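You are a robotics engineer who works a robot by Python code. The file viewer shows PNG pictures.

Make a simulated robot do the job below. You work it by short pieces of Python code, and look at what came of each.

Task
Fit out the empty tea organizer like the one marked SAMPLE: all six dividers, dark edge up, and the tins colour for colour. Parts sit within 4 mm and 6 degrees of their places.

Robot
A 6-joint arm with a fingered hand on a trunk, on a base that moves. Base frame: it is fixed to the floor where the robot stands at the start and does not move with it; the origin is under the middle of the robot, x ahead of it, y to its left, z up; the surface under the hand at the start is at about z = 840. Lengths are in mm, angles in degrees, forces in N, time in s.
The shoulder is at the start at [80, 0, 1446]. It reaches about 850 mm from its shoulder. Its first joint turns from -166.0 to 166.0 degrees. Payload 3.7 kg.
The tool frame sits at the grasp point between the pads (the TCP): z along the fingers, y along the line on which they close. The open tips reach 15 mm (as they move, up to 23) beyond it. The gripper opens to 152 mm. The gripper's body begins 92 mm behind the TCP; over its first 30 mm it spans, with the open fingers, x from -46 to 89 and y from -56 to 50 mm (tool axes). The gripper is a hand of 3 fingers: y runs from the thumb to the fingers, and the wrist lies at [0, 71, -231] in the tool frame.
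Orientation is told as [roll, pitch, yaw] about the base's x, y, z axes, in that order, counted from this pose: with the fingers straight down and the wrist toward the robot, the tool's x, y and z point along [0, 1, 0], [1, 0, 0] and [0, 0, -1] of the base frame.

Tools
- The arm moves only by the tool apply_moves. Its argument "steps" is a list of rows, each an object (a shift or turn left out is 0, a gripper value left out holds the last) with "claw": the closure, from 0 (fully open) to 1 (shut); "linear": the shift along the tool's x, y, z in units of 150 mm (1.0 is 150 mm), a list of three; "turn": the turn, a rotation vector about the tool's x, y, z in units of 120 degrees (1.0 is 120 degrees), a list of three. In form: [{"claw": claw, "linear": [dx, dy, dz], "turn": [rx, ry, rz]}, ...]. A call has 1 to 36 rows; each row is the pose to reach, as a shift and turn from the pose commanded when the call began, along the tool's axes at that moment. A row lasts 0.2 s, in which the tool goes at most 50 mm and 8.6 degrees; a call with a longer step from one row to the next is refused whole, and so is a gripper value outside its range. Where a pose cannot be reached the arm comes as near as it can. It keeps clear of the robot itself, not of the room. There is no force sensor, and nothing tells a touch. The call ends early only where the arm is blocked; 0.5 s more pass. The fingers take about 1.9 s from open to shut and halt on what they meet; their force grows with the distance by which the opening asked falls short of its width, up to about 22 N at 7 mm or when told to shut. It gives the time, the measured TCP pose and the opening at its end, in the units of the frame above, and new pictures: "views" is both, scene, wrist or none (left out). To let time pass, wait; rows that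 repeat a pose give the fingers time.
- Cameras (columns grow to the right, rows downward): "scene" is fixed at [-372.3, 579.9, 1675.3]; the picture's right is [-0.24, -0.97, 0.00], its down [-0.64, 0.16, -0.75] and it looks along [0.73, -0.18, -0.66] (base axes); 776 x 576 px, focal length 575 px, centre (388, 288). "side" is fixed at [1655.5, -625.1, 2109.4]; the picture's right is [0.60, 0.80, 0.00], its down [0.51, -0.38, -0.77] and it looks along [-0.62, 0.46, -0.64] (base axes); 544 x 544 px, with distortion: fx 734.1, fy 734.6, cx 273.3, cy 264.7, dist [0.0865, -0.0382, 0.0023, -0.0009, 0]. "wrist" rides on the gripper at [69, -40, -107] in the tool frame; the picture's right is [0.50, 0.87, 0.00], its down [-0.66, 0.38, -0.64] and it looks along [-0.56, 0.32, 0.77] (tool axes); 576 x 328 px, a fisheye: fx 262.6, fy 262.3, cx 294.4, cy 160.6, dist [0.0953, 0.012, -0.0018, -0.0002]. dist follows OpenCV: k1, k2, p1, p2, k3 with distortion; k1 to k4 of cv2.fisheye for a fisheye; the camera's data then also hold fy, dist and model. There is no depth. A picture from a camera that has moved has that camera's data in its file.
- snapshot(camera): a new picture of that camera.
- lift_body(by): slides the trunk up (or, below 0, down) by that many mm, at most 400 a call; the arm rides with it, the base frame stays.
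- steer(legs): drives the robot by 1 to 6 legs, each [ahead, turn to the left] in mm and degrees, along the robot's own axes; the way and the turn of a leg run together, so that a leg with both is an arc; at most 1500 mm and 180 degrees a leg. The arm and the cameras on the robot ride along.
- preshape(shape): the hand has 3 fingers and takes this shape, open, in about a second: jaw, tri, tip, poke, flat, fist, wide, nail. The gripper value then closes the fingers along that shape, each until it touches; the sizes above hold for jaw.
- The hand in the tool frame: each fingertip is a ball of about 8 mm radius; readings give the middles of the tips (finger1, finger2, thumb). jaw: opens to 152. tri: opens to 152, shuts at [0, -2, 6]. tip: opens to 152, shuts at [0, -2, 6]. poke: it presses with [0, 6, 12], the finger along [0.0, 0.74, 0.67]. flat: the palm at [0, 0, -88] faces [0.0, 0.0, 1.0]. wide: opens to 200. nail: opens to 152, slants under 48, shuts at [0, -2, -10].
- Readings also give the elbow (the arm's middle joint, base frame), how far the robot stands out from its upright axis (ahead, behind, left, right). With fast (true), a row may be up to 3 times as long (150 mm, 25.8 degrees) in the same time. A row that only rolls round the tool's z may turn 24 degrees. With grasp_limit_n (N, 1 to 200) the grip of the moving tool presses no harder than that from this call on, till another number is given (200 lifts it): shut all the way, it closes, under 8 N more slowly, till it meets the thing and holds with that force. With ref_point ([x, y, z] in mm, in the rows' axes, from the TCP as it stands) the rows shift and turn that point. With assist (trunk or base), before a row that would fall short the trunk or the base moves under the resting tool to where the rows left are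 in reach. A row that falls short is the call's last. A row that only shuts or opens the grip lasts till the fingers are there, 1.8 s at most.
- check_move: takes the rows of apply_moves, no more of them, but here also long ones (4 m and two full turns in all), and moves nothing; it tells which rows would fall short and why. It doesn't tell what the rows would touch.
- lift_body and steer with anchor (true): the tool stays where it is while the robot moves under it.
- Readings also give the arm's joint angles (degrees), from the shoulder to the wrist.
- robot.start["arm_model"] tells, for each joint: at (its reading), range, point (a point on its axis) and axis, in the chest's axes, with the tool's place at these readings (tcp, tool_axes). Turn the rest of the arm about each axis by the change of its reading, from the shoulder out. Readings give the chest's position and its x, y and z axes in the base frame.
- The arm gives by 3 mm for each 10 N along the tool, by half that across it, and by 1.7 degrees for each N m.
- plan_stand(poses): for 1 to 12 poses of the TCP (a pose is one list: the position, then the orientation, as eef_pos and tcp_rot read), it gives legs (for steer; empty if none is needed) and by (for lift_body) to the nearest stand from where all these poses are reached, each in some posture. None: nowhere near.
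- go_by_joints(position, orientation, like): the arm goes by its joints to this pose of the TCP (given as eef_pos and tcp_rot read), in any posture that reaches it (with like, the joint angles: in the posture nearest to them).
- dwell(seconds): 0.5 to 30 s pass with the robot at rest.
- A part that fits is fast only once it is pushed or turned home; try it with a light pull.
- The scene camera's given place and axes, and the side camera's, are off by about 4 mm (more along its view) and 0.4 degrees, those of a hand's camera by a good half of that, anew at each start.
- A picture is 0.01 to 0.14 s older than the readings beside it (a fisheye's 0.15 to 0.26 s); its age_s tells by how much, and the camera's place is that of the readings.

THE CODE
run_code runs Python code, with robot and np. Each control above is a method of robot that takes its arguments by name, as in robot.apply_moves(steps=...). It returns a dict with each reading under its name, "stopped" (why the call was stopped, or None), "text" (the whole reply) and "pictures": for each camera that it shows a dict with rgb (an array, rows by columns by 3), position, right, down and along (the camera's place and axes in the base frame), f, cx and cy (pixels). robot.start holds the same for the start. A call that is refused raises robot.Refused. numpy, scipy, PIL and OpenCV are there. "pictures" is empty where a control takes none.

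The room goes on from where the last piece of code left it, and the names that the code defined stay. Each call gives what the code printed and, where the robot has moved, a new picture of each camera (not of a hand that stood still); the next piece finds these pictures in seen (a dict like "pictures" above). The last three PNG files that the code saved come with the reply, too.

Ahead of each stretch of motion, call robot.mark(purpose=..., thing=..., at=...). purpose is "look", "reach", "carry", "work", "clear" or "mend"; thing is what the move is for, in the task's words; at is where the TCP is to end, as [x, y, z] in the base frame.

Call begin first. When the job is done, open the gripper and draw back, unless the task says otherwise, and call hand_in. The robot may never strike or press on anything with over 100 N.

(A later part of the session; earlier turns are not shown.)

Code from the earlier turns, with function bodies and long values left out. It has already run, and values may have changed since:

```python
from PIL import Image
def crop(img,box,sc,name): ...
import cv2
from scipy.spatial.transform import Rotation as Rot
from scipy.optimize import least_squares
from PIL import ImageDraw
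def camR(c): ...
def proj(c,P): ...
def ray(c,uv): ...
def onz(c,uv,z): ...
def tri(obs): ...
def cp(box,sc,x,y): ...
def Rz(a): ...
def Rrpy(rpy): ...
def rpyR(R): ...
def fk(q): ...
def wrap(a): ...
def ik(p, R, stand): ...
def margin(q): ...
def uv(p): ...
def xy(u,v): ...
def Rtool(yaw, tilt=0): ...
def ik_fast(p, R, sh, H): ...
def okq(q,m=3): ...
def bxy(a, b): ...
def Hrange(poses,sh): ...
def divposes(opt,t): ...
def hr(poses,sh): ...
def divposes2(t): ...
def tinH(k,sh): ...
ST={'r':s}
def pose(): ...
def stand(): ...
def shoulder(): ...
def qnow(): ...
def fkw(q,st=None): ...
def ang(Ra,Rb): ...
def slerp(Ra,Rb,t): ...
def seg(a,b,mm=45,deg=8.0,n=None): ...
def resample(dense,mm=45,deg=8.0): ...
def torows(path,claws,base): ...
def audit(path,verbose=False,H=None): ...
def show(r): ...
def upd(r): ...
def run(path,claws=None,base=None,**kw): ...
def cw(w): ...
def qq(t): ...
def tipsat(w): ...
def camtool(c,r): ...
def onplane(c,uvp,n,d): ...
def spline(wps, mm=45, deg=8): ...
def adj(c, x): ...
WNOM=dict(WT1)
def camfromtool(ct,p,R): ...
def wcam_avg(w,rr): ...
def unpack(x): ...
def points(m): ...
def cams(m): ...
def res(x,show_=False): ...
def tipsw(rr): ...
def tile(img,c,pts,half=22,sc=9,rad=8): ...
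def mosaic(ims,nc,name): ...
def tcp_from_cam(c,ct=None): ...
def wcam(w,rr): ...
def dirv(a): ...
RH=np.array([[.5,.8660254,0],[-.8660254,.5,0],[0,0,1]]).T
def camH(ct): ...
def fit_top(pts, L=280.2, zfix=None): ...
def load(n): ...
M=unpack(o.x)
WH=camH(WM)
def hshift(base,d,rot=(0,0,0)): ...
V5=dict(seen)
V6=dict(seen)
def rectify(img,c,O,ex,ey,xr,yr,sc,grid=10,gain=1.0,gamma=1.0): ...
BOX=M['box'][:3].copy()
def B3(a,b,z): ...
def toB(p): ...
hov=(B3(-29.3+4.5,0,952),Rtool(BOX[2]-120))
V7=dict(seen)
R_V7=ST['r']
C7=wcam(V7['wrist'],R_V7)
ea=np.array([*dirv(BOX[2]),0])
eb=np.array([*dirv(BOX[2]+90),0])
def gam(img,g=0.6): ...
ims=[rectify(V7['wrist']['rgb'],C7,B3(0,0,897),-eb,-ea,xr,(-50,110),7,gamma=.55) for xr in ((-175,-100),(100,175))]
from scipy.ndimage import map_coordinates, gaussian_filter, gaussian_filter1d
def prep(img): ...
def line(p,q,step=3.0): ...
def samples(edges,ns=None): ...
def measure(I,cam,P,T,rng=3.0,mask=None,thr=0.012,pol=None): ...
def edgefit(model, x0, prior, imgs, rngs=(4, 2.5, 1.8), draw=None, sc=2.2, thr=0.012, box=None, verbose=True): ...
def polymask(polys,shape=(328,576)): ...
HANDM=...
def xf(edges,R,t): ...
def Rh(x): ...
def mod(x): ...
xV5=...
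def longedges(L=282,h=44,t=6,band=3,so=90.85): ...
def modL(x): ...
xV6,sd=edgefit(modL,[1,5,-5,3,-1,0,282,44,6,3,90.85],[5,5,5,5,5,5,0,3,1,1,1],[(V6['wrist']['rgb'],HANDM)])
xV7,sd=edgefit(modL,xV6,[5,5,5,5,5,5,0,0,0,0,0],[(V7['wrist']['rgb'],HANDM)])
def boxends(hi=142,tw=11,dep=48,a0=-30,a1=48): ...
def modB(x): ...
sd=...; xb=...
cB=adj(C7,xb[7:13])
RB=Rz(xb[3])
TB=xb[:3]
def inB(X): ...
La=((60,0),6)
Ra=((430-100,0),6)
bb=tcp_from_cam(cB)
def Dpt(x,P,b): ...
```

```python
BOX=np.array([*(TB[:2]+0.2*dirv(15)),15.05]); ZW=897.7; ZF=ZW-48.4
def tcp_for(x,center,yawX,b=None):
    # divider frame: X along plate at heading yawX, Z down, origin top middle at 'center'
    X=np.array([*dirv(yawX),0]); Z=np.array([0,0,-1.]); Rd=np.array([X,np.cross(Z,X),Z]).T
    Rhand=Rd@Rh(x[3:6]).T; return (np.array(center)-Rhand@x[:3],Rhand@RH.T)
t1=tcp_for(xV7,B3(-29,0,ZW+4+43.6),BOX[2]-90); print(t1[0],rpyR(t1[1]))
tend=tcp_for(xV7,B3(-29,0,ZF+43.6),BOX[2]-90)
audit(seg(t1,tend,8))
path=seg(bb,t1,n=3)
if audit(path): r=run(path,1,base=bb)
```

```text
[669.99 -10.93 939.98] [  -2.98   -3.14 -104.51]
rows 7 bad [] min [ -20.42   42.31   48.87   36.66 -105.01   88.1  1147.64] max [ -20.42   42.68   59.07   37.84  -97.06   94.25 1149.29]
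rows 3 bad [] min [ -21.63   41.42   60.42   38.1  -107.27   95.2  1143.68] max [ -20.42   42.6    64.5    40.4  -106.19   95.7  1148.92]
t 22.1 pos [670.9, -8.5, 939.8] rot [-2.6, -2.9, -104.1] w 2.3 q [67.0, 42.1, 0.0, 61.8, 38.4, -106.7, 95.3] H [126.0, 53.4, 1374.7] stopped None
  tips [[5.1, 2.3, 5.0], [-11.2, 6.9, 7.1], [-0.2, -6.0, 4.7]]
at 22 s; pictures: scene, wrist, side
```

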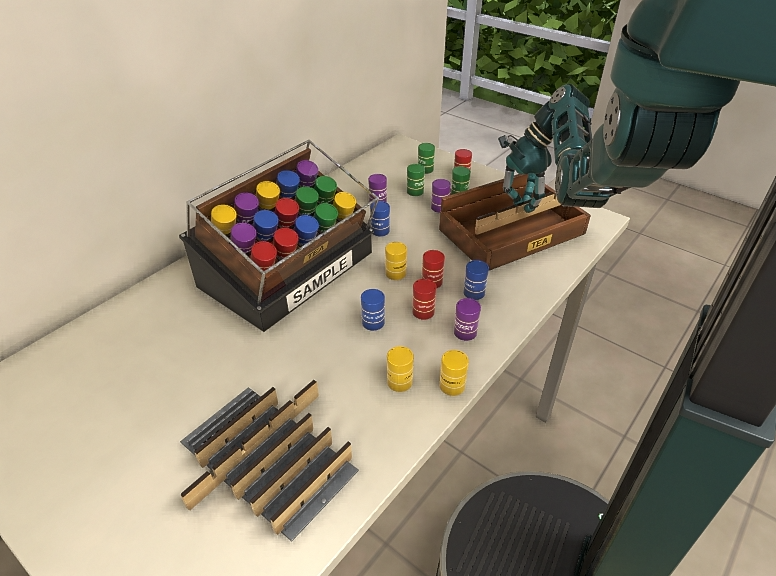

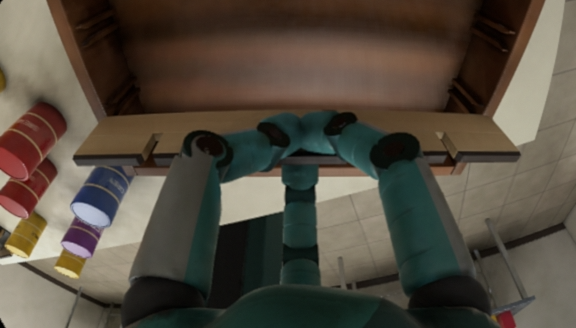

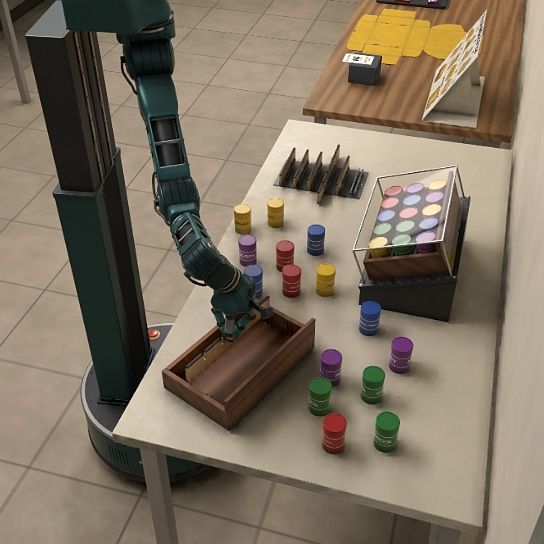

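```python
def ribedges(g=3.85,o_=7.85,pr=4,p=29,which=(1,-1)):
    E=[]
    for s_ in (1,-1):
        for w_ in which:
            for da in (-o_,-g,g,o_): E.append(line((w_*p+da,s_*(142-pr),-43),(w_*p+da,s_*(142-pr),-20),2.5))
    return E
def modR(x): return [(cB,xf(ribedges(*x[1:5]),Rz(BOX[2]+x[5]),B3(x[0],0,ZW)))]
xr,sd=edgefit(modR,[0,3.85,7.85,4,29,0],[2,1,1,1,1,.3],[(V7['wrist']['rgb'],HANDM)],rngs=(2,1.5,1.5),thr=.006,draw='b.png',box=(60,0,530,130),sc=2.7); print(xr,sd)
```

```text
n 155 mad 0.15 per edge [0.1, -0.4, 0.2, -0.3, -0.0, 0.3, -0.1, 0.4, -0.1, -0.1, 0.0, -0.1, -0.0, 0.2, -0.0, 0.1]
[-0.01  3.48  7.32  4.04 29.33 -0.13] [0.41 0.06 0.08 0.96 0.21 0.02]
at 22 s; pictures: b.png
```

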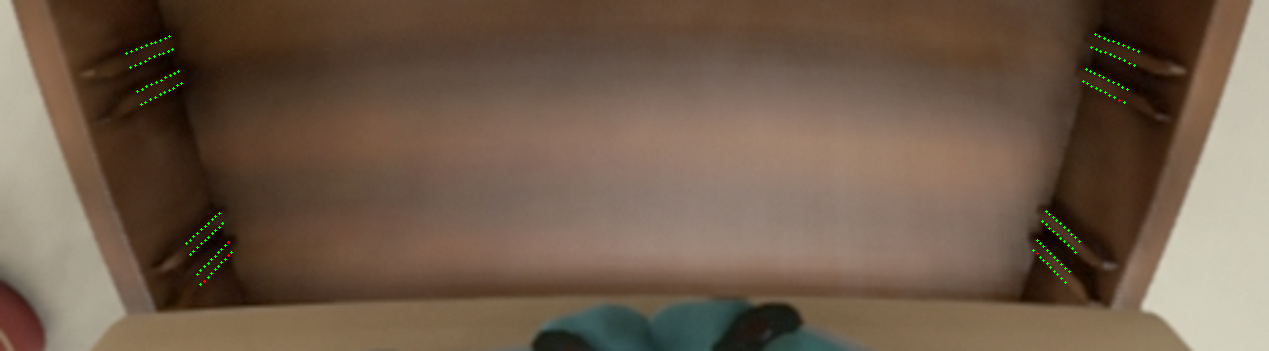

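```python
BOX[2]=14.95; V8=dict(seen); R_V8=ST['r']
def locate(V,rr,edges,mask=HANDM,draw=None,rngs=(5,2.5,1.5),thr=.007,x0=None):
    c0=wcam(V,rr); E=xf(edges,Rz(BOX[2]),B3(0,0,ZW))
    x,sd=edgefit(lambda x:[(adj(c0,x),E)],np.zeros(6) if x0 is None else x0,[1.5,1.5,1.5,.12,.12,.12],[(V['rgb'],mask)],rngs=rngs,thr=thr,draw=draw)
    c=adj(c0,x); print(' cam dev',x); return c,tcp_from_cam(c)
def boxE(a0=-30,a1=48,which=(1,-1)): return boxends(142,11.3,48.4,a0,a1)+ribedges(3.48,7.32,4.04,29.33,which)
c8,b8=locate(V8['wrist'],R_V8,boxE(-24,50),draw='a.png',rngs=(2.5,2,1.5))
xV8,sd=edgefit(modL,xV7,[5,5,5,5,5,5,0,0,0,0,0],[(V8['wrist']['rgb'],HANDM)]); print(xV8)
def report(x,b,L=282,h=43.6):
    for P in [(-L/2,0,h),(L/2,0,h),(-L/2,0,0),(L/2,0,0)]: print(P,toB(Dpt(x,P,b))-[0,0,ZW])
report(xV8,b8); print(b8[0],rpyR(b8[1]))
```

```text
n 250 mad 0.16 per edge [0.0, -0.0, 0.0, -1.4, None, None, 0.3, -1.0, 0.4, -0.4, -0.4, -0.0, -0.2, 0.4, 0.5, -0.2, 0.3, 0.1, -0.1, -0.0, -0.1, -0.1]
 cam dev [ 2.52  1.61 -0.86 -0.1  -0.02  0.12]
 n 138 mad 0.10 per edge [-0.1, 0.0, -0.0, -0.0, 0.1, 0.1, -0.1, -0.1, 0.1, -0.1]
[  1.72   4.95  -5.01   4.1   -1.32   0.34 282.    43.6    6.15   3.19  90.83]
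(-141.0, 0, 43.6) [-30.03 140.51   5.57]
(141.0, 0, 43.6) [ -26.93 -141.47    5.1 ]
(-141.0, 0, 0) [-30.33 140.43  49.17]
(141.0, 0, 0) [ -27.24 -141.55   48.7 ]
[670.25 -11.24 941.28] [  -2.61   -2.89 -103.97]
at 22 s; pictures: a.png
```

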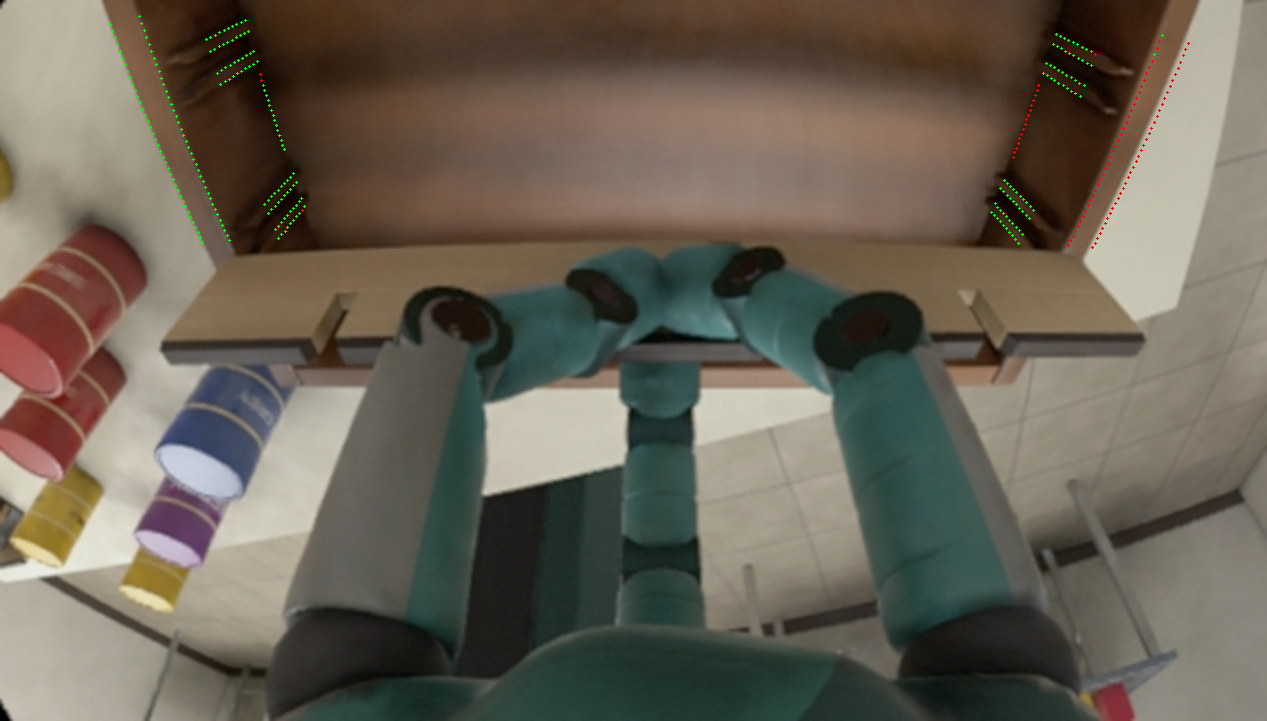

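```python
def outerE(a0,a1): return [line((a0,s_*153.3,0),(a1,s_*153.3,0),2) for s_ in (1,-1)]
def locate2(V,rr,coarse,fine,mask=HANDM,draw=None):
    c0=wcam(V,rr); x=np.zeros(6); pr=np.array([1.5,1.5,1.5,.12,.12,.12])
    Ec=xf(coarse,Rz(BOX[2]),B3(0,0,ZW)); Ef=xf(fine,Rz(BOX[2]),B3(0,0,ZW))
    x,_=edgefit(lambda x:[(adj(c0,x),Ec)],x,pr,[(V['rgb'],mask)],rngs=(7,4,2),thr=.03,verbose=False)
    x1=x.copy()
    x,sd=edgefit(lambda x:[(adj(c0,x),Ef)],x,pr,[(V['rgb'],mask)],rngs=(2.5,1.5,1.5),thr=.007,draw=draw)
    c=adj(c0,x); print(' cam dev',x1,x); return c,tcp_from_cam(c)
c8,b8=locate2(V8['wrist'],R_V8,outerE(-24,50),boxE(-24,50),draw='a.png')
report(xV8,b8); print(b8[0],rpyR(b8[1]),tcp_from_cam(V8['wrist'],WNOM)[0])
```

```text
n 339 mad 0.13 per edge [0.0, 0.0, -0.2, 0.1, -0.0, -0.0, 0.2, -1.2, 0.2, -0.6, -0.3, 0.0, -0.1, 0.5, 0.3, -0.3, 0.1, -0.0, 0.1, 0.0, -0.0, -0.0]
 cam dev [ 2.66  1.85 -1.86 -0.12 -0.08 -0.06] [ 2.75  2.77 -1.22 -0.3  -0.05 -0.06]
(-141.0, 0, 43.6) [-29.86 140.12   5.98]
(141.0, 0, 43.6) [ -27.29 -141.87    6.21]
(-141.0, 0, 0) [-30.32 140.15  49.58]
(141.0, 0, 0) [ -27.75 -141.84   49.81]
[670.11 -11.6  942.05] [  -2.37   -2.92 -104.09] [668.95  -8.91 939.52]
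at 22 s; pictures: a.png
```

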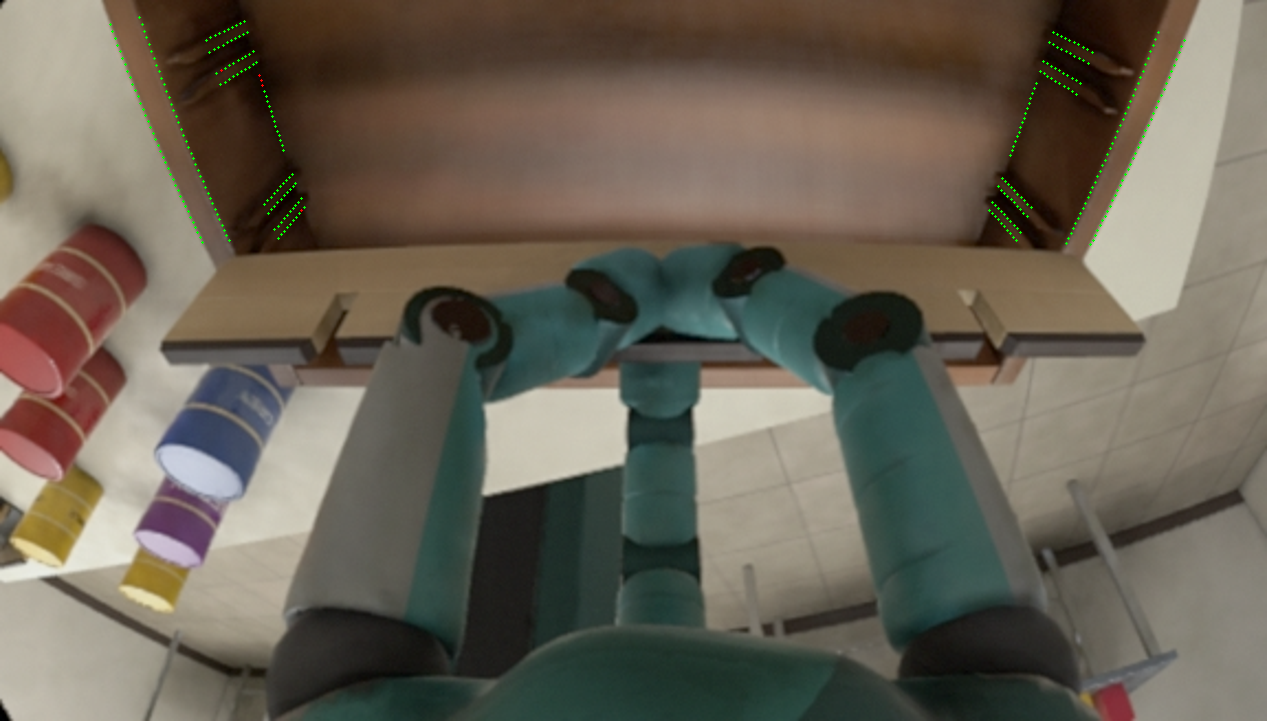

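```python
def run2(path,claws=None,**kw):
    r=run(path,claws,base=ST['est'],**kw); ST['est']=path[-1]; return r
ST['est']=b8
def divpose(x,a,zb,b=0): return tcp_for(x,B3(a,b,ZW+zb+43.6),BOX[2]-90)
path=[divpose(xV8,-29.2,z) for z in (3,-2,-8,-14,-19)]
if audit(path): r=run2(path,1)
```

```text
rows 5 bad [] min [ -20.48   41.99   57.01   37.42 -106.49   92.61 1144.39] max [ -20.48   42.31   61.16   38.14 -102.96   95.45 1145.83]
t 23.6 pos [671.0, -7.3, 915.5] rot [-3.4, -3.3, -104.9] w 2.3 q [66.7, 42.2, 0.0, 56.2, 37.3, -102.3, 93.0] H [125.8, 53.5, 1374.7] stopped None
  tips [[5.1, 2.3, 5.0], [-11.2, 6.9, 7.1], [-0.2, -6.0, 4.7]]
at 24 s; pictures: scene, wrist, side
```

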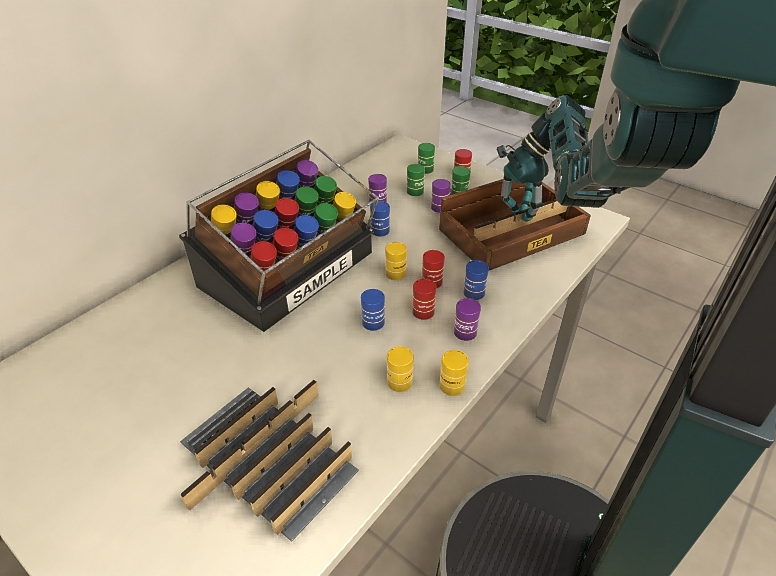

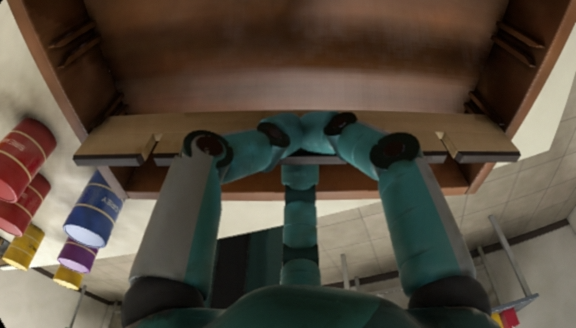

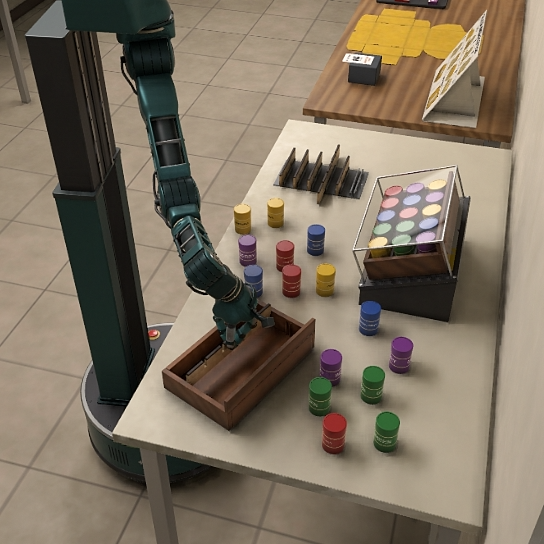

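```python
V9=dict(seen)
xV9,sd=edgefit(modL,xV8,[5,5,5,5,5,5,0,0,0,0,0],[(V9['wrist']['rgb'],HANDM)]); print(xV9)
c9,b9=locate2(V9['wrist'],ST['r'],outerE(-10,50),boxE(-10,50,(1,)),draw='a.png')
report(xV9,b9); print(b9[0],rpyR(b9[1]),ST['est'][0],rpyR(ST['est'][1]))
```

```text
n 140 mad 0.18 per edge [-0.1, 0.1, -0.0, -0.2, 0.2, 0.1, -0.1, 0.0, 0.1, -0.1]
[  2.02   4.65  -5.41   3.64  -1.4    0.42 282.    43.6    6.15   3.19  90.83]
 n 227 mad 0.18 per edge [-0.1, 0.1, 0.3, 0.2, -0.1, -0.1, -0.2, 0.4, -0.2, 0.4, 0.3, -0.3, 0.1, -0.1]
 cam dev [ 3.    0.71 -0.71  0.01 -0.11 -0.04] [ 3.32  0.87 -0.77 -0.07 -0.06 -0.03]
(-141.0, 0, 43.6) [-27.65 140.84 -19.42]
(141.0, 0, 43.6) [ -29.25 -141.15  -20.05]
(-141.0, 0, 0) [-26.98 140.74  24.17]
(141.0, 0, 0) [ -28.58 -141.25   23.54]
[670.72 -10.58 915.76] [  -3.31   -3.33 -104.8 ] [669.71 -10.87 916.91] [  -2.92   -3.17 -104.58]
at 24 s; pictures: a.png
```

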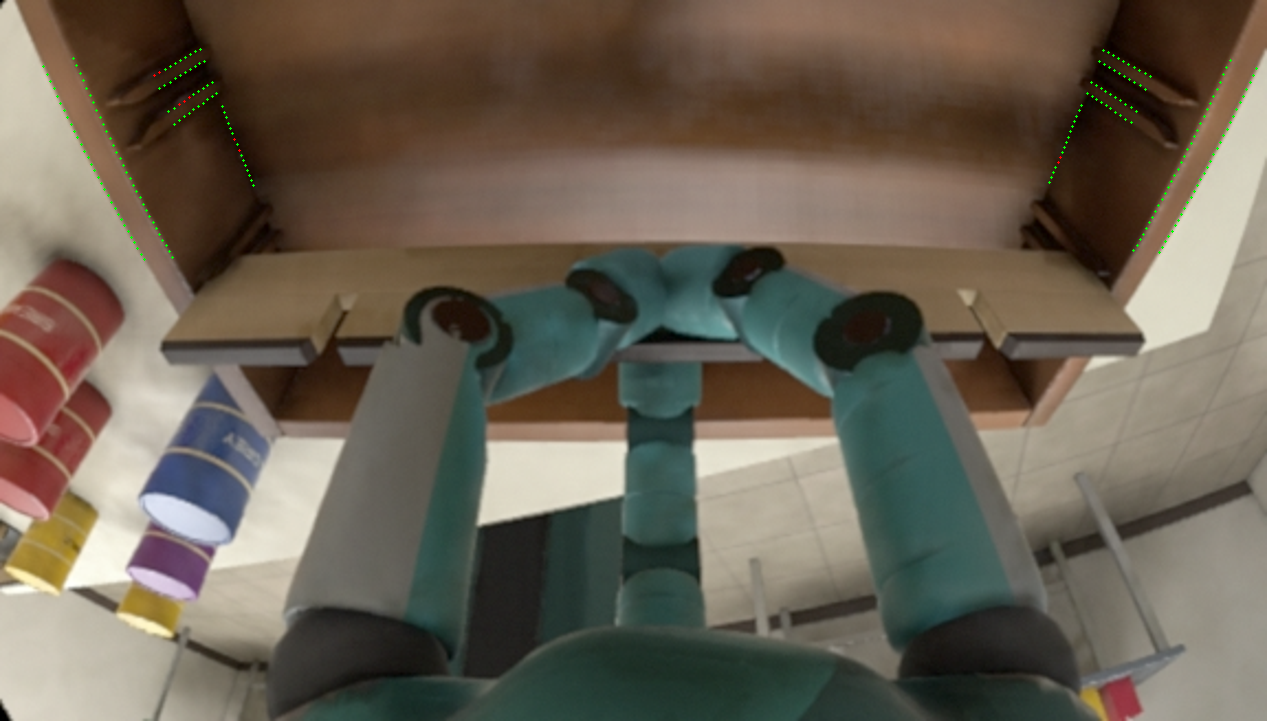

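```python
p,R=ST['est']; 
path=[(p+np.array([*(-0.6*dirv(15)),-z]),R) for z in (7,14,21,26,29.5)]
if audit(path): r=run2(path,1)
```

```text
rows 5 bad [] min [ -20.53   41.9    50.23   36.69 -101.84   88.54 1144.02] max [ -20.53   42.17   55.66   37.23  -97.72   91.69 1145.23]
t 24.8 pos [669.2, -6.9, 887.8] rot [-3.3, -3.3, -104.7] w 2.4 q [66.7, 42.4, 0.0, 49.7, 36.6, -97.4, 89.1] H [124.4, 53.1, 1374.0] stopped None
  tips [[5.1, 2.3, 5.0], [-11.2, 6.9, 7.1], [-0.2, -6.0, 4.7]]
at 25 s; pictures: scene, wrist, side
```

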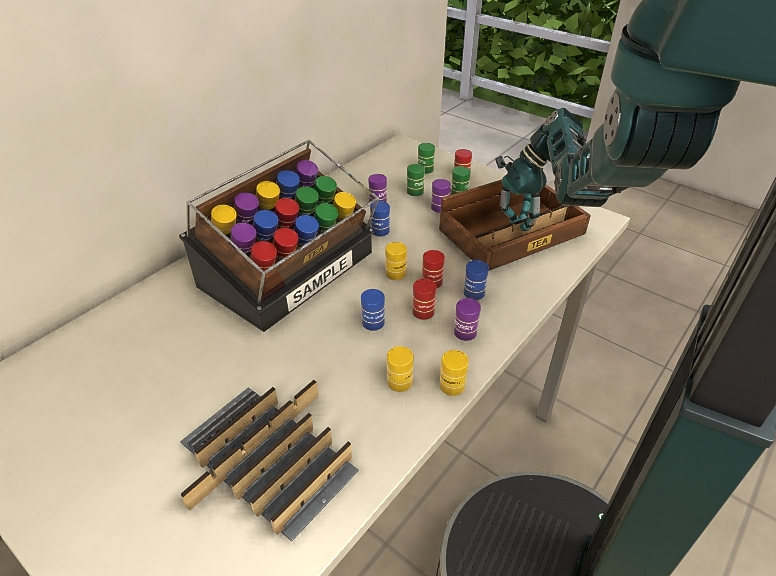

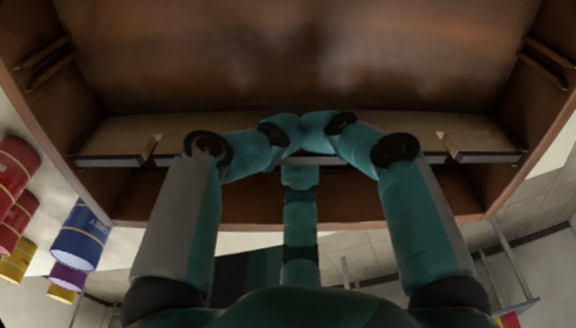

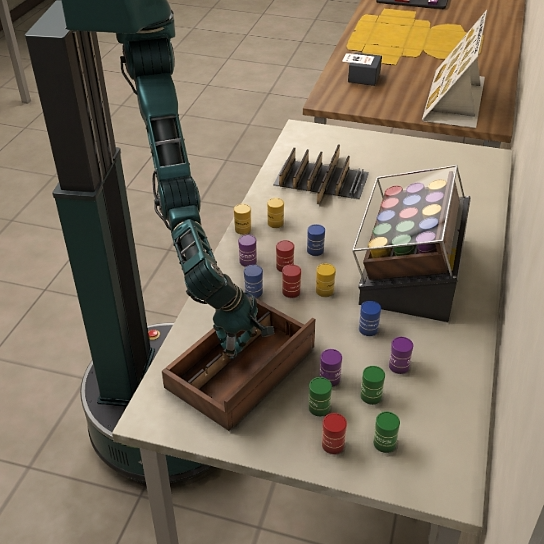

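```python
V10=dict(seen)
def modL2(x): return [(WH,xf([e for i,e in enumerate(longedges(*x[6:11])) if i%5!=3],Rh(x[3:6]),x[:3]))]
xV10,sd=edgefit(modL2,xV8,[1,5,5,5,5,5,0,0,0,0,0],[(V10['wrist']['rgb'],HANDM)]); print(xV10)
c10,b10=locate2(V10['wrist'],ST['r'],outerE(0,60),boxE(0,60,(1,)),draw='a.png')
report(xV10,b10); print(b10[0],rpyR(b10[1]),ST['est'][0],rpyR(ST['est'][1]))
```

```text
n 113 mad 0.21 per edge [-0.2, 0.4, -0.1, -0.0, 0.2, -0.1, -0.1, 0.0]
[  1.52   4.81  -5.69   4.41  -1.09   0.04 282.    43.6    6.15   3.19  90.83]
 n 164 mad 0.24 per edge [-0.2, 0.0, 0.4, 0.4, -0.2, -0.4, -0.4, 0.3, -0.2, 0.5, 0.2, -0.2, 0.1, -0.1]
 cam dev [ 2.8   0.67 -0.66  0.02 -0.09 -0.07] [ 3.16  0.69 -0.91 -0.08 -0.03 -0.09]
(-141.0, 0, 43.6) [-29.14 141.64 -47.97]
(141.0, 0, 43.6) [ -28.43 -140.36  -46.8 ]
(-141.0, 0, 0) [-29.12 141.82  -4.37]
(141.0, 0, 0) [ -28.42 -140.18   -3.2 ]
[669.77 -10.25 887.84] [  -3.18   -3.36 -104.74] [669.13 -11.03 887.41] [  -2.92   -3.17 -104.58]
at 25 s; pictures: a.png
```

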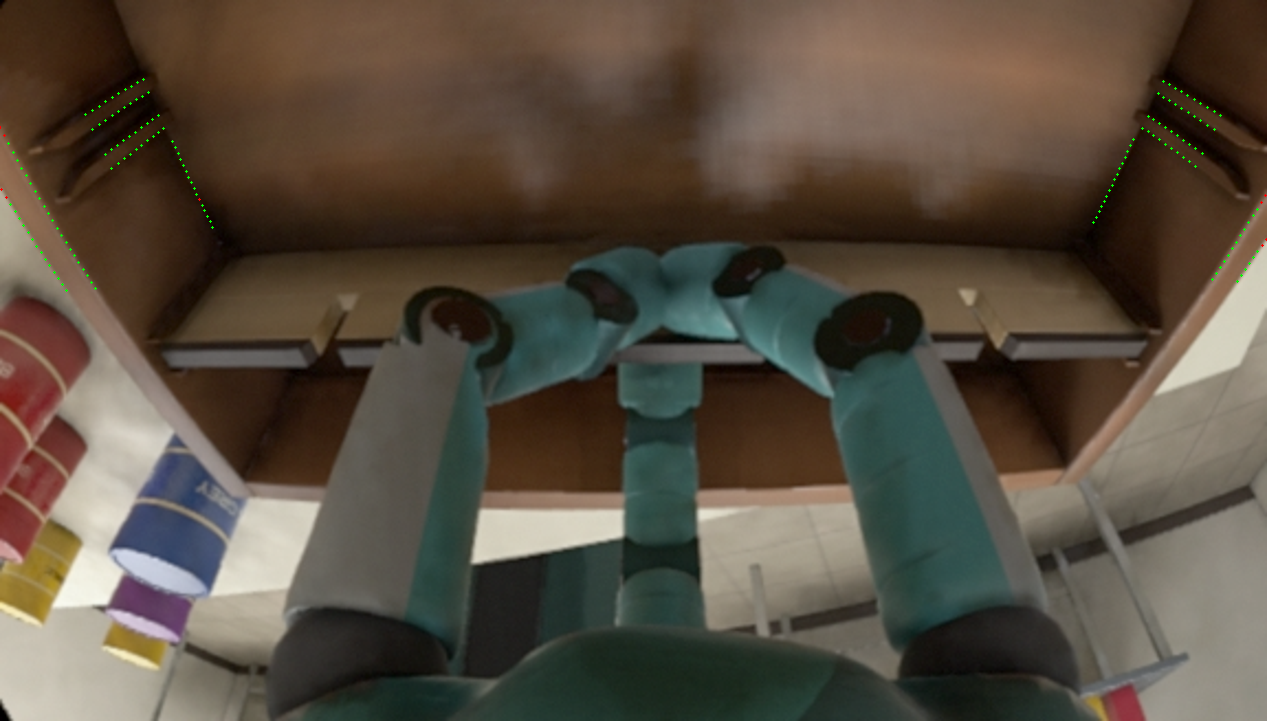

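```python
ST['est']=b10; p,R=b10
robot.mark(purpose='clear',thing='long divider',at=(p+[0,0,40]).tolist())
r=run2([(p,R),(p+[0,0,12],R),(p+[0,0,38],R)],cw(24))
x,y,a=M['div'][2]; nrm=dirv(a+90)
hv=(np.array([*(np.array([x,y])+5*nrm),922]),Rtool(a+90-120))
wps=[ST['est'],(np.array([*xy(-330,555),958]),Rtool(-107)),(np.array([*xy(0,605),962]),Rtool(-97)),(np.array([*xy(300,585),950]),Rtool(-85)),hv]
path=spline(wps,46)
if audit(path):
    robot.mark(purpose='reach',thing='long divider',at=[hv[0][0],hv[0][1],883]); r=run2(path,cw(24))
```

```text
t 26.5 pos [667.8, -7.8, 923.5] rot [-3.4, -3.3, -104.8] w 24.0 q [66.8, 41.9, 0.0, 58.6, 37.5, -104.1, 94.2] H [125.0, 53.1, 1374.0] stopped None
  tips [[18.1, 10.2, 6.5], [-17.7, 9.6, 6.2], [0.3, -21.1, 6.1]]
rows 18 bad [] min [ -17.17   15.02   73.06    9.11 -108.76  102.91 1053.36] max [  84.     36.49  114.41   42.41  -67.92  166.36 1120.38]
t 30.8 pos [219.4, 663.3, 921.4] rot [0.0, 0.1, -82.8] w 24.0 q [-37.6, 34.6, 0.0, 71.3, 8.9, -66.8, 166.6] H [126.6, 53.8, 1374.2] stopped None
  tips [[18.1, 10.2, 6.5], [-17.7, 9.6, 6.2], [0.3, -21.1, 6.1]]
at 31 s; pictures: scene, wrist, side
```

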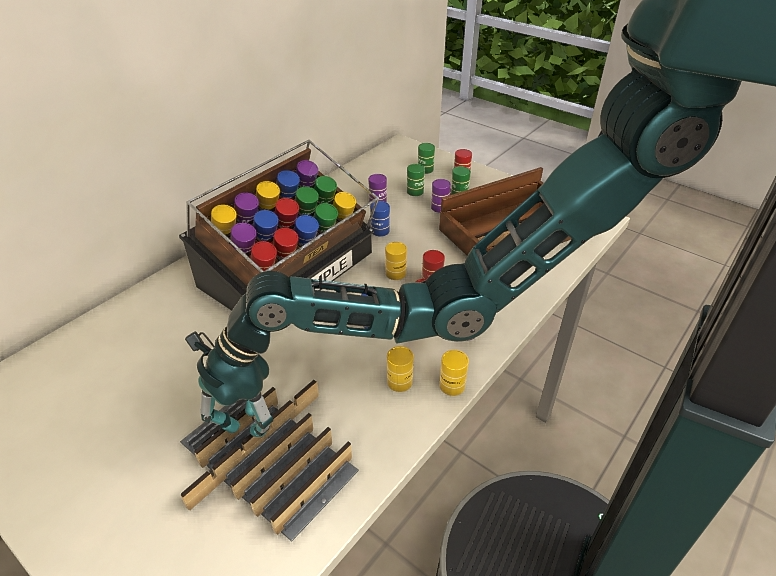

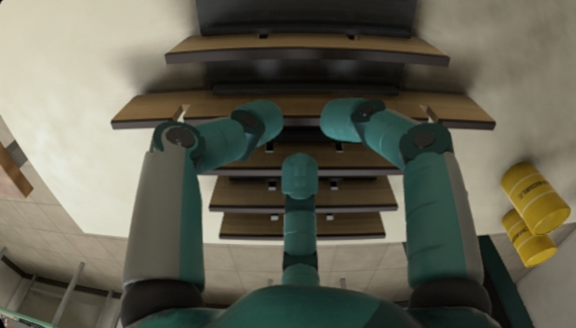

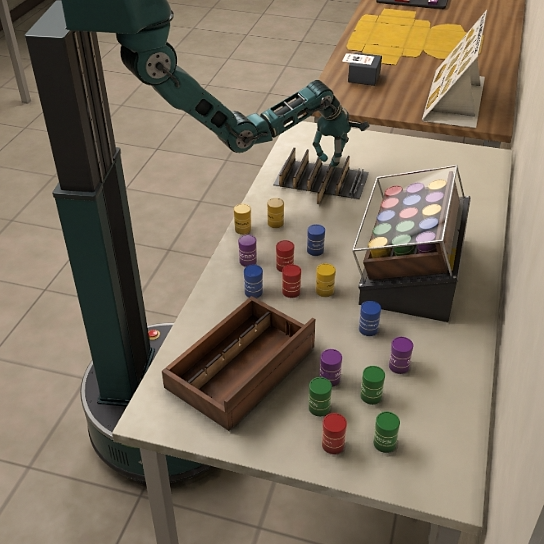

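```python
V11=dict(seen); R_V11=ST['r']
OPENM=polymask([[(115,328),(128,200),(140,148),(150,126),(175,116),(198,120),(230,112),(255,95),(280,100),(287,125),(275,145),(250,165),(208,178),(208,328)],[(400,328),(398,178),(355,158),(322,140),(316,115),(330,94),(375,96),(392,110),(430,119),(452,128),(460,160),(478,220),(490,328)],[(278,328),(278,160),(300,148),(322,160),(322,328)]])
def modL3(x): return [(WH,xf([e for i,e in enumerate(longedges(*x[6:11])) if i%5 in (0,1,3)],Rh(x[3:6]),x[:3]))]
x,_=edgefit(modL3,[0,7,35,0,0,0,282,43.6,6.15,3.19,90.83],[5,5,5,.3,.3,1,0,0,0,0,0],[(V11['wrist']['rgb'],OPENM)],rngs=(6,4,2),verbose=False,thr=.02)
xL2,sd=edgefit(modL3,x,[5,5,5,.3,.3,1,0,0,0,0,0],[(V11['wrist']['rgb'],OPENM)],draw='a.png'); print(xL2,sd)
rectify(V11['wrist']['rgb'],WH,[xL2[0],xL2[1]-44-3,xL2[2]],[1,0,0],[0,0,1],(-95,95),(-15,50),6,gamma=.7).save('b.png')
crop(V11['wrist']['rgb'],(150,20,460,75),4,'c.png')
```

```text
n 82 mad 0.15 per edge [0.3, -0.2, 0.0, -0.3, 0.2, -0.0]
[  4.7    4.89  33.35   0.18  -0.05  -0.05 282.    43.6    6.15   3.19  90.83] [0.76 0.12 0.23 0.26 0.27 0.16 0.   0.   0.   0.   0.  ]
at 31 s; pictures: a.png, b.png, c.png
```

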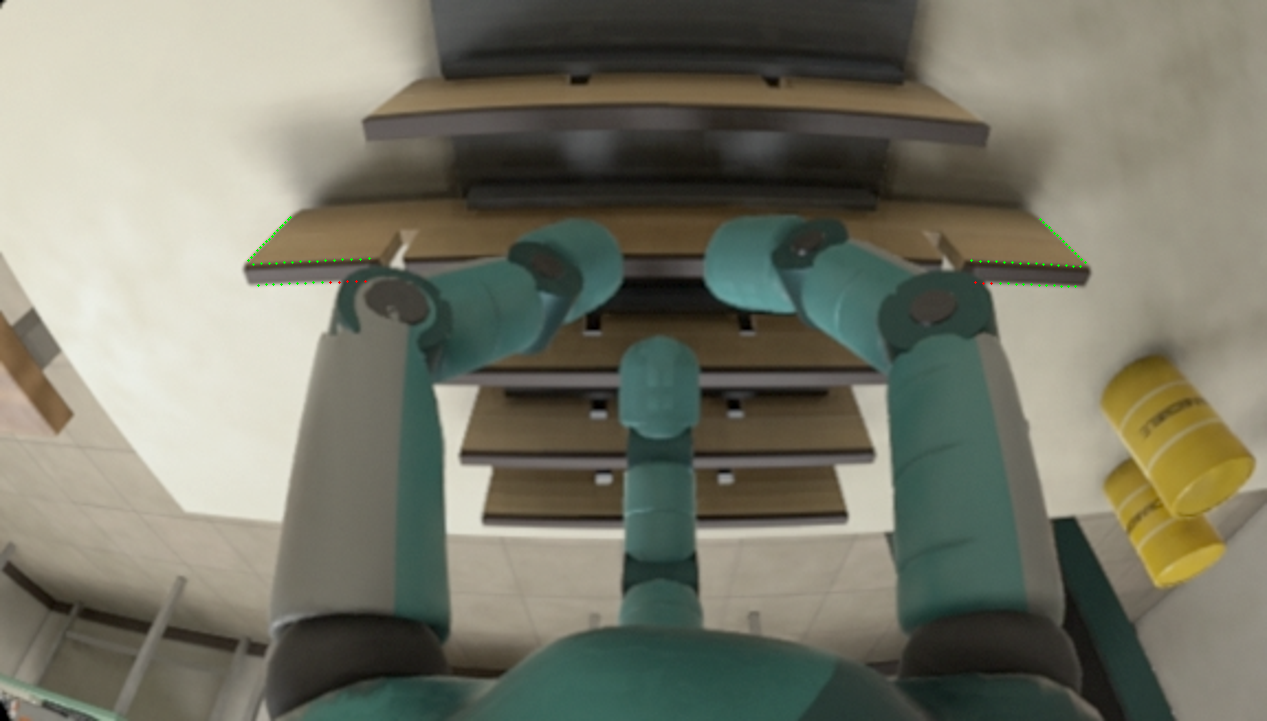

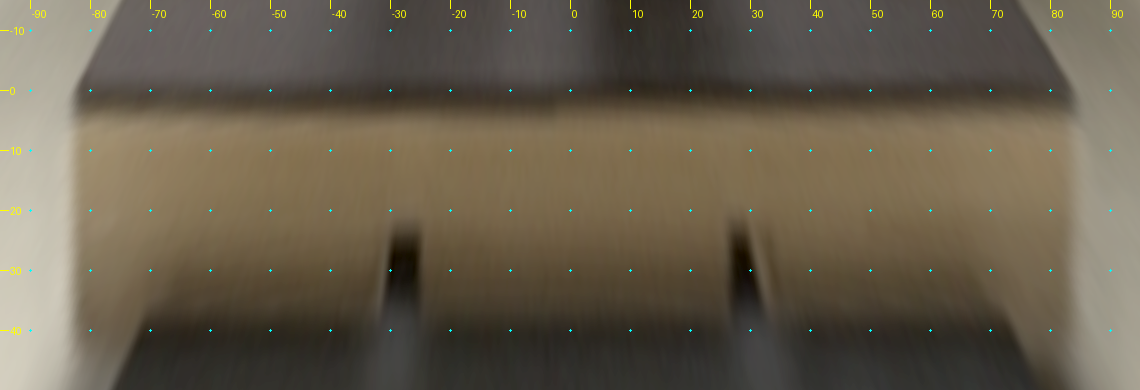

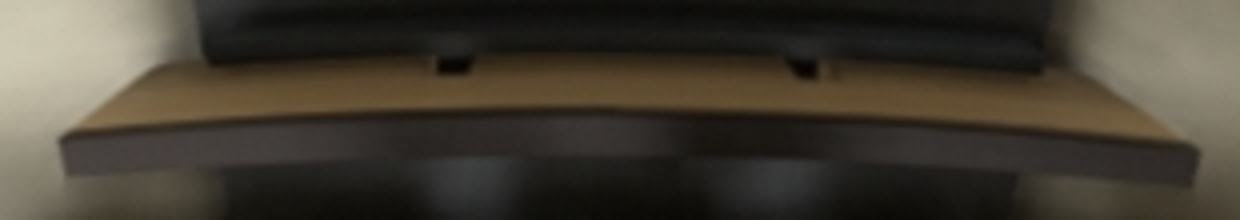

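```python
b=ST['est']; g=hshift(b,[4.2,0,38.0]); h1=hshift(b,[4.2,0,14])
path=[h1]+seg(h1,g,n=3); audit(path)
robot.mark(purpose='reach',thing='long divider',at=g[0].tolist())
r=run2(path+[g,g],[cw(24)]*5+[1])
robot.mark(purpose='carry',thing='long divider',at=B3(33,0,888).tolist())
path=[(g[0]+[0,0,z],g[1]) for z in (6,14,24,38,56,70)]
if audit(path): r=run2(path,1)
print([RH.T@np.array(t) for t in r['fingertips']])
```

```text
rows 4 bad [] min [  83.83   32.3    67.53    9.37  -65.81  164.9  1104.38] max [  83.83   32.69   72.05    9.78  -60.97  165.82 1105.84]
t 33.1 pos [223.5, 659.8, 884.7] rot [-0.3, 0.0, -83.0] w 1.2 q [-37.1, 33.1, 0.0, 65.8, 10.0, -60.0, 164.8] H [125.2, 53.4, 1375.6] stopped None
  tips [[8.7, 5.0, 6.9], [-14.0, 7.6, 7.1], [-0.3, -8.3, 7.0]]
rows 6 bad [] min [  83.67   32.46   68.25    8.99  -74.13  164.89 1106.36] max [  83.67   34.45   78.69    9.81  -61.86  167.08 1113.92]
t 34.7 pos [223.6, 659.6, 956.4] rot [-0.3, 0.1, -83.0] w 1.9 q [-37.1, 35.0, 0.0, 78.1, 9.0, -74.0, 167.3] H [125.2, 53.5, 1375.6] stopped None
  tips [[6.4, 2.5, 4.6], [-11.3, 6.4, 5.5], [0.1, -6.0, 5.2]]
[array([ 5.37, -4.29,  4.6 ]), array([-0.11, 12.99,  5.5 ]), array([-5.15, -3.09,  5.2 ])]
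at 35 s; pictures: scene, wrist, side
```

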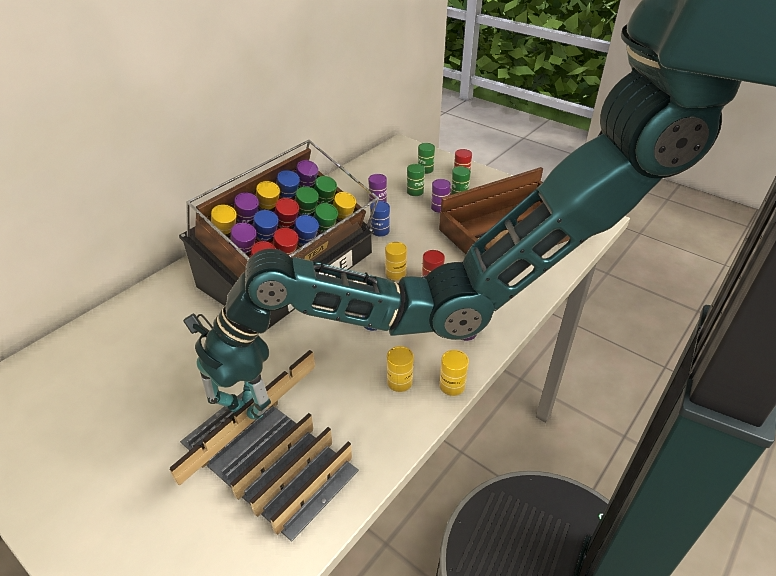

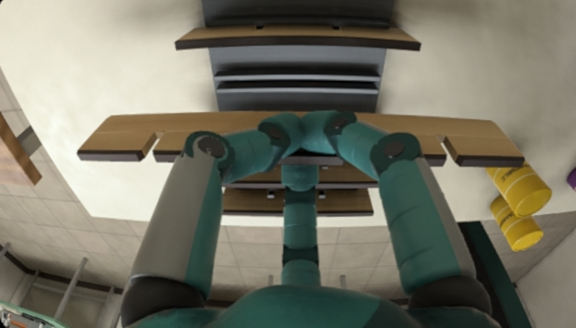

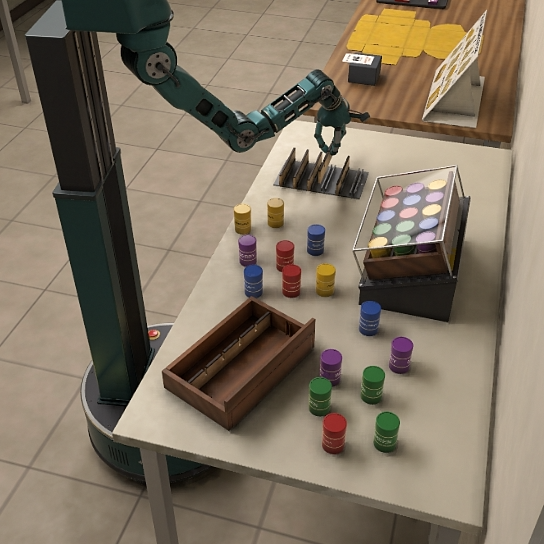

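```python
V12=dict(seen)
x,_=edgefit(modL,[1,5,-5,3,0,0,282,43.6,6.15,3.19,90.83],[5,5,5,5,5,5,0,0,0,0,0],[(V12['wrist']['rgb'],HANDM)],rngs=(7,4,2),thr=.02,verbose=False)
xH,sd=edgefit(modL,x,[5,5,5,5,5,5,0,0,0,0,0],[(V12['wrist']['rgb'],HANDM)]); print(xH)
def frontE(ai=-84,ao=-95.3,b0=-135,b1=135): return [line((ai,b0,0),(ai,b1,0),4),line((ao,b0,0),(ao,b1,0),4)]
for V,c in ((V9,c9),(V10,c10)):
    print(edgefit(lambda x:[(c,xf(frontE(*x),Rz(BOX[2]),B3(0,0,ZW)))],[-84,-95.3],[3,3],[(V['wrist']['rgb'],HANDM)],rngs=(2.5,1.5))[0])
hov=divpose(xH,29.2,9); print(hov[0],rpyR(hov[1]))
wps=[ST['est'],(np.array([*xy(290,590),974]),Rtool(-85)),(np.array([*xy(0,615),976]),Rtool(-97)),(np.array([*xy(-290,600),972]),slerp(Rtool(-107),hov[1],.4)),(hov[0]+[-3,10,14],hov[1]),hov]
path=spline(wps,34); audit(seg(hov,divpose(xH,29.2,-49),8))
if audit(path): r=run2(path,1)
```

```text
n 144 mad 0.09 per edge [-0.0, 0.0, -0.0, -0.0, 0.0, -0.0, 0.0, 0.0, 0.0, -0.0]
[ -0.97   4.81  -5.12   1.66   1.47  -0.19 282.    43.6    6.15   3.19  90.83]
 n 52 mad 0.15 per edge [0.0, 0.0]
[-83.85 -94.47]
 n 59 mad 0.19 per edge [0.1, -0.0]
[-83.58 -94.16]
[726.86   1.81 945.02] [  -2.18    0.44 -105.27]
rows 8 bad [2, 3, 4, 5, 6, 7] min [ -18.76   58.2    21.51   40.21  -90.08   83.15 1225.47] max [ -18.76   59.84   26.77   40.26  -87.32   85.49 1234.36]
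rows 25 bad [] min [ -18.76   17.35   30.37   10.33 -106.91   87.23 1060.2 ] max [  80.55   57.28  113.94   41.89  -78.86  165.68 1220.57]
t 40.3 pos [726.3, 4.6, 942.4] rot [-2.3, 0.5, -105.3] w 2.2 q [65.3, 56.6, 0.0, 31.3, 40.3, -92.3, 87.4] H [125.4, 53.4, 1375.6] stopped None
  tips [[6.4, 2.5, 4.6], [-11.2, 7.3, 6.2], [0.1, -6.0, 5.2]]
at 40 s; pictures: scene, wrist, side
```

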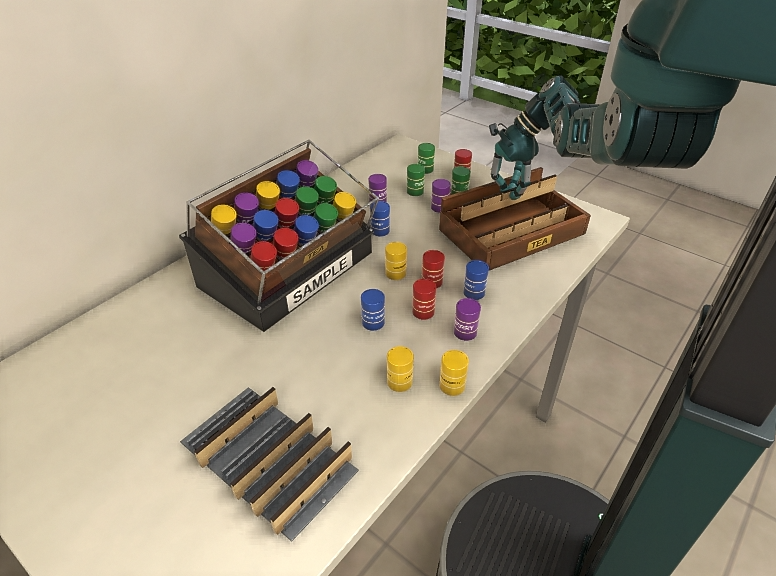

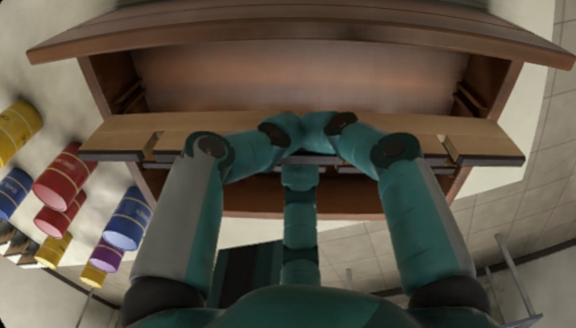

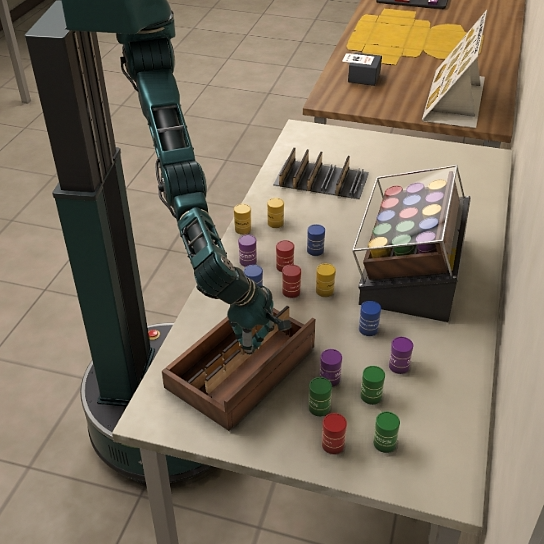

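```python
V13=dict(seen)
xH2,sd=edgefit(modL,xH,[5,5,5,5,5,5,0,0,0,0,0],[(V13['wrist']['rgb'],HANDM)]); print(xH2)
def endsE(a0,a1,outer=True,inner=True):
    E=[]
    for s_ in (1,-1):
        if inner: E.append(line((a0,s_*142,0),(a1,s_*142,0),2))
        if outer: E.append(line((a0,s_*153.3,0),(a1,s_*153.3,0),2))
    return E
fE=frontE(-83.7,-94.3)
c13,b13=locate2(V13['wrist'],ST['r'],outerE(38,60)+[fE[1]],endsE(36,62)+endsE(-75,-40)+fE+ribedges(3.48,7.32,4.04,29.33,(1,)),draw='a.png')
report(xH2,b13); print(b13[0],rpyR(b13[1]),ST['est'][0],rpyR(ST['est'][1]))
```

```text
n 142 mad 0.13 per edge [-0.1, 0.1, 0.1, -0.1, 0.1, 0.1, -0.0, -0.1, 0.0, -0.1]
[ -0.48   4.57  -5.14   2.36   1.47  -0.33 282.    43.6    6.15   3.19  90.83]
 n 238 mad 0.13 per edge [0.1, -0.0, -0.2, 0.1, -0.2, 0.3, -0.2, -0.1, -0.1, -0.0, -0.2, 0.1, 0.0, 0.1, -0.3, 0.0, -0.1, 0.0]
 cam dev [ 4.41  0.68  0.04  0.03 -0.11  0.05] [ 4.31 -0.13 -0.35  0.17 -0.14  0.08]
(-141.0, 0, 43.6) [ 28.88 138.68   6.27]
(141.0, 0, 43.6) [  30.39 -143.32    5.94]
(-141.0, 0, 0) [ 28.5  138.62  49.87]
(141.0, 0, 0) [  30.01 -143.37   49.54]
[727.15  -0.04 942.1 ] [  -2.39    0.38 -105.1 ] [726.86   1.81 945.02] [  -2.18    0.44 -105.27]
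at 40 s; pictures: a.png
```

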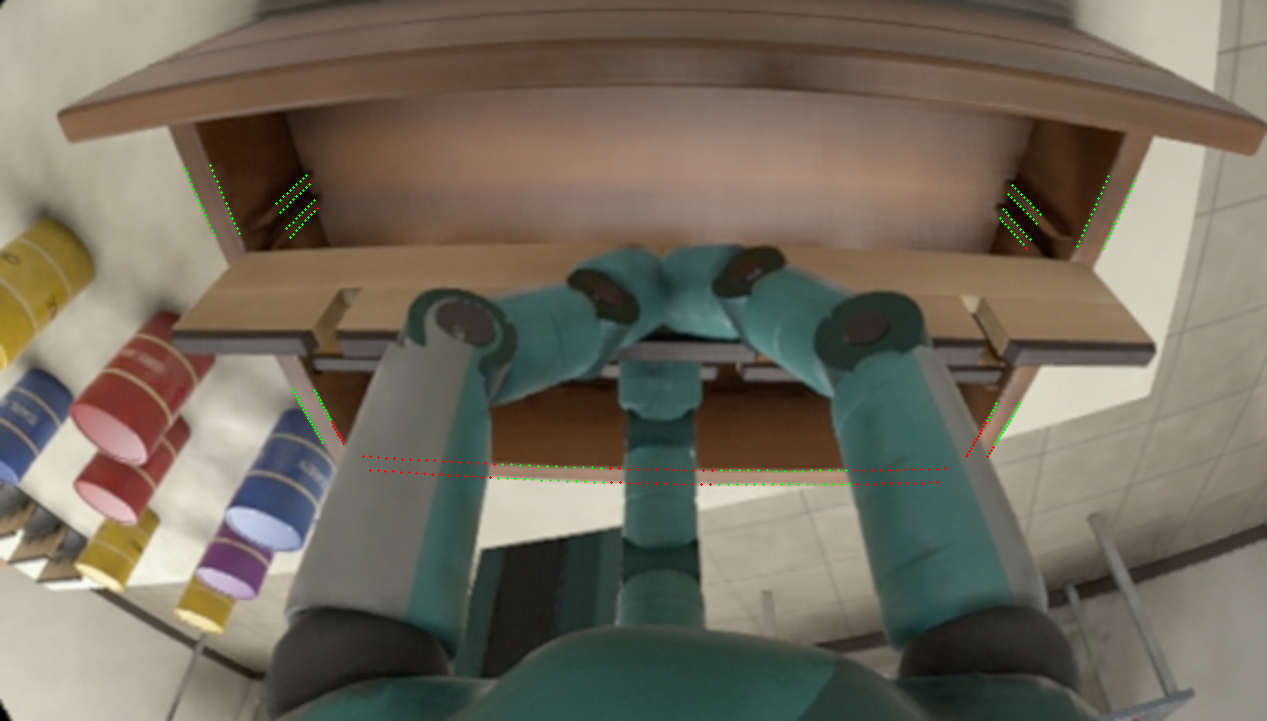

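```python
ST['est']=b13
t=divpose(xH2,29.2,2.5); path=seg(b13,t,n=2)
if audit(path): r=run2(path,1)
```

```text
rows 2 bad [] min [ -18.73   58.88   25.06   39.84  -90.2    85.6  1229.14] max [ -18.57   59.08   25.87   39.98  -89.66   85.62 1230.24]
t 41.2 pos [726.2, 6.6, 938.8] rot [-2.7, 0.6, -105.6] w 2.2 q [65.0, 57.0, 0.0, 29.7, 40.3, -91.2, 87.6] H [125.5, 53.0, 1375.6] stopped None
  tips [[6.4, 2.5, 4.6], [-11.2, 7.3, 6.2], [0.1, -6.0, 5.2]]
at 41 s; pictures: scene, wrist, side
```

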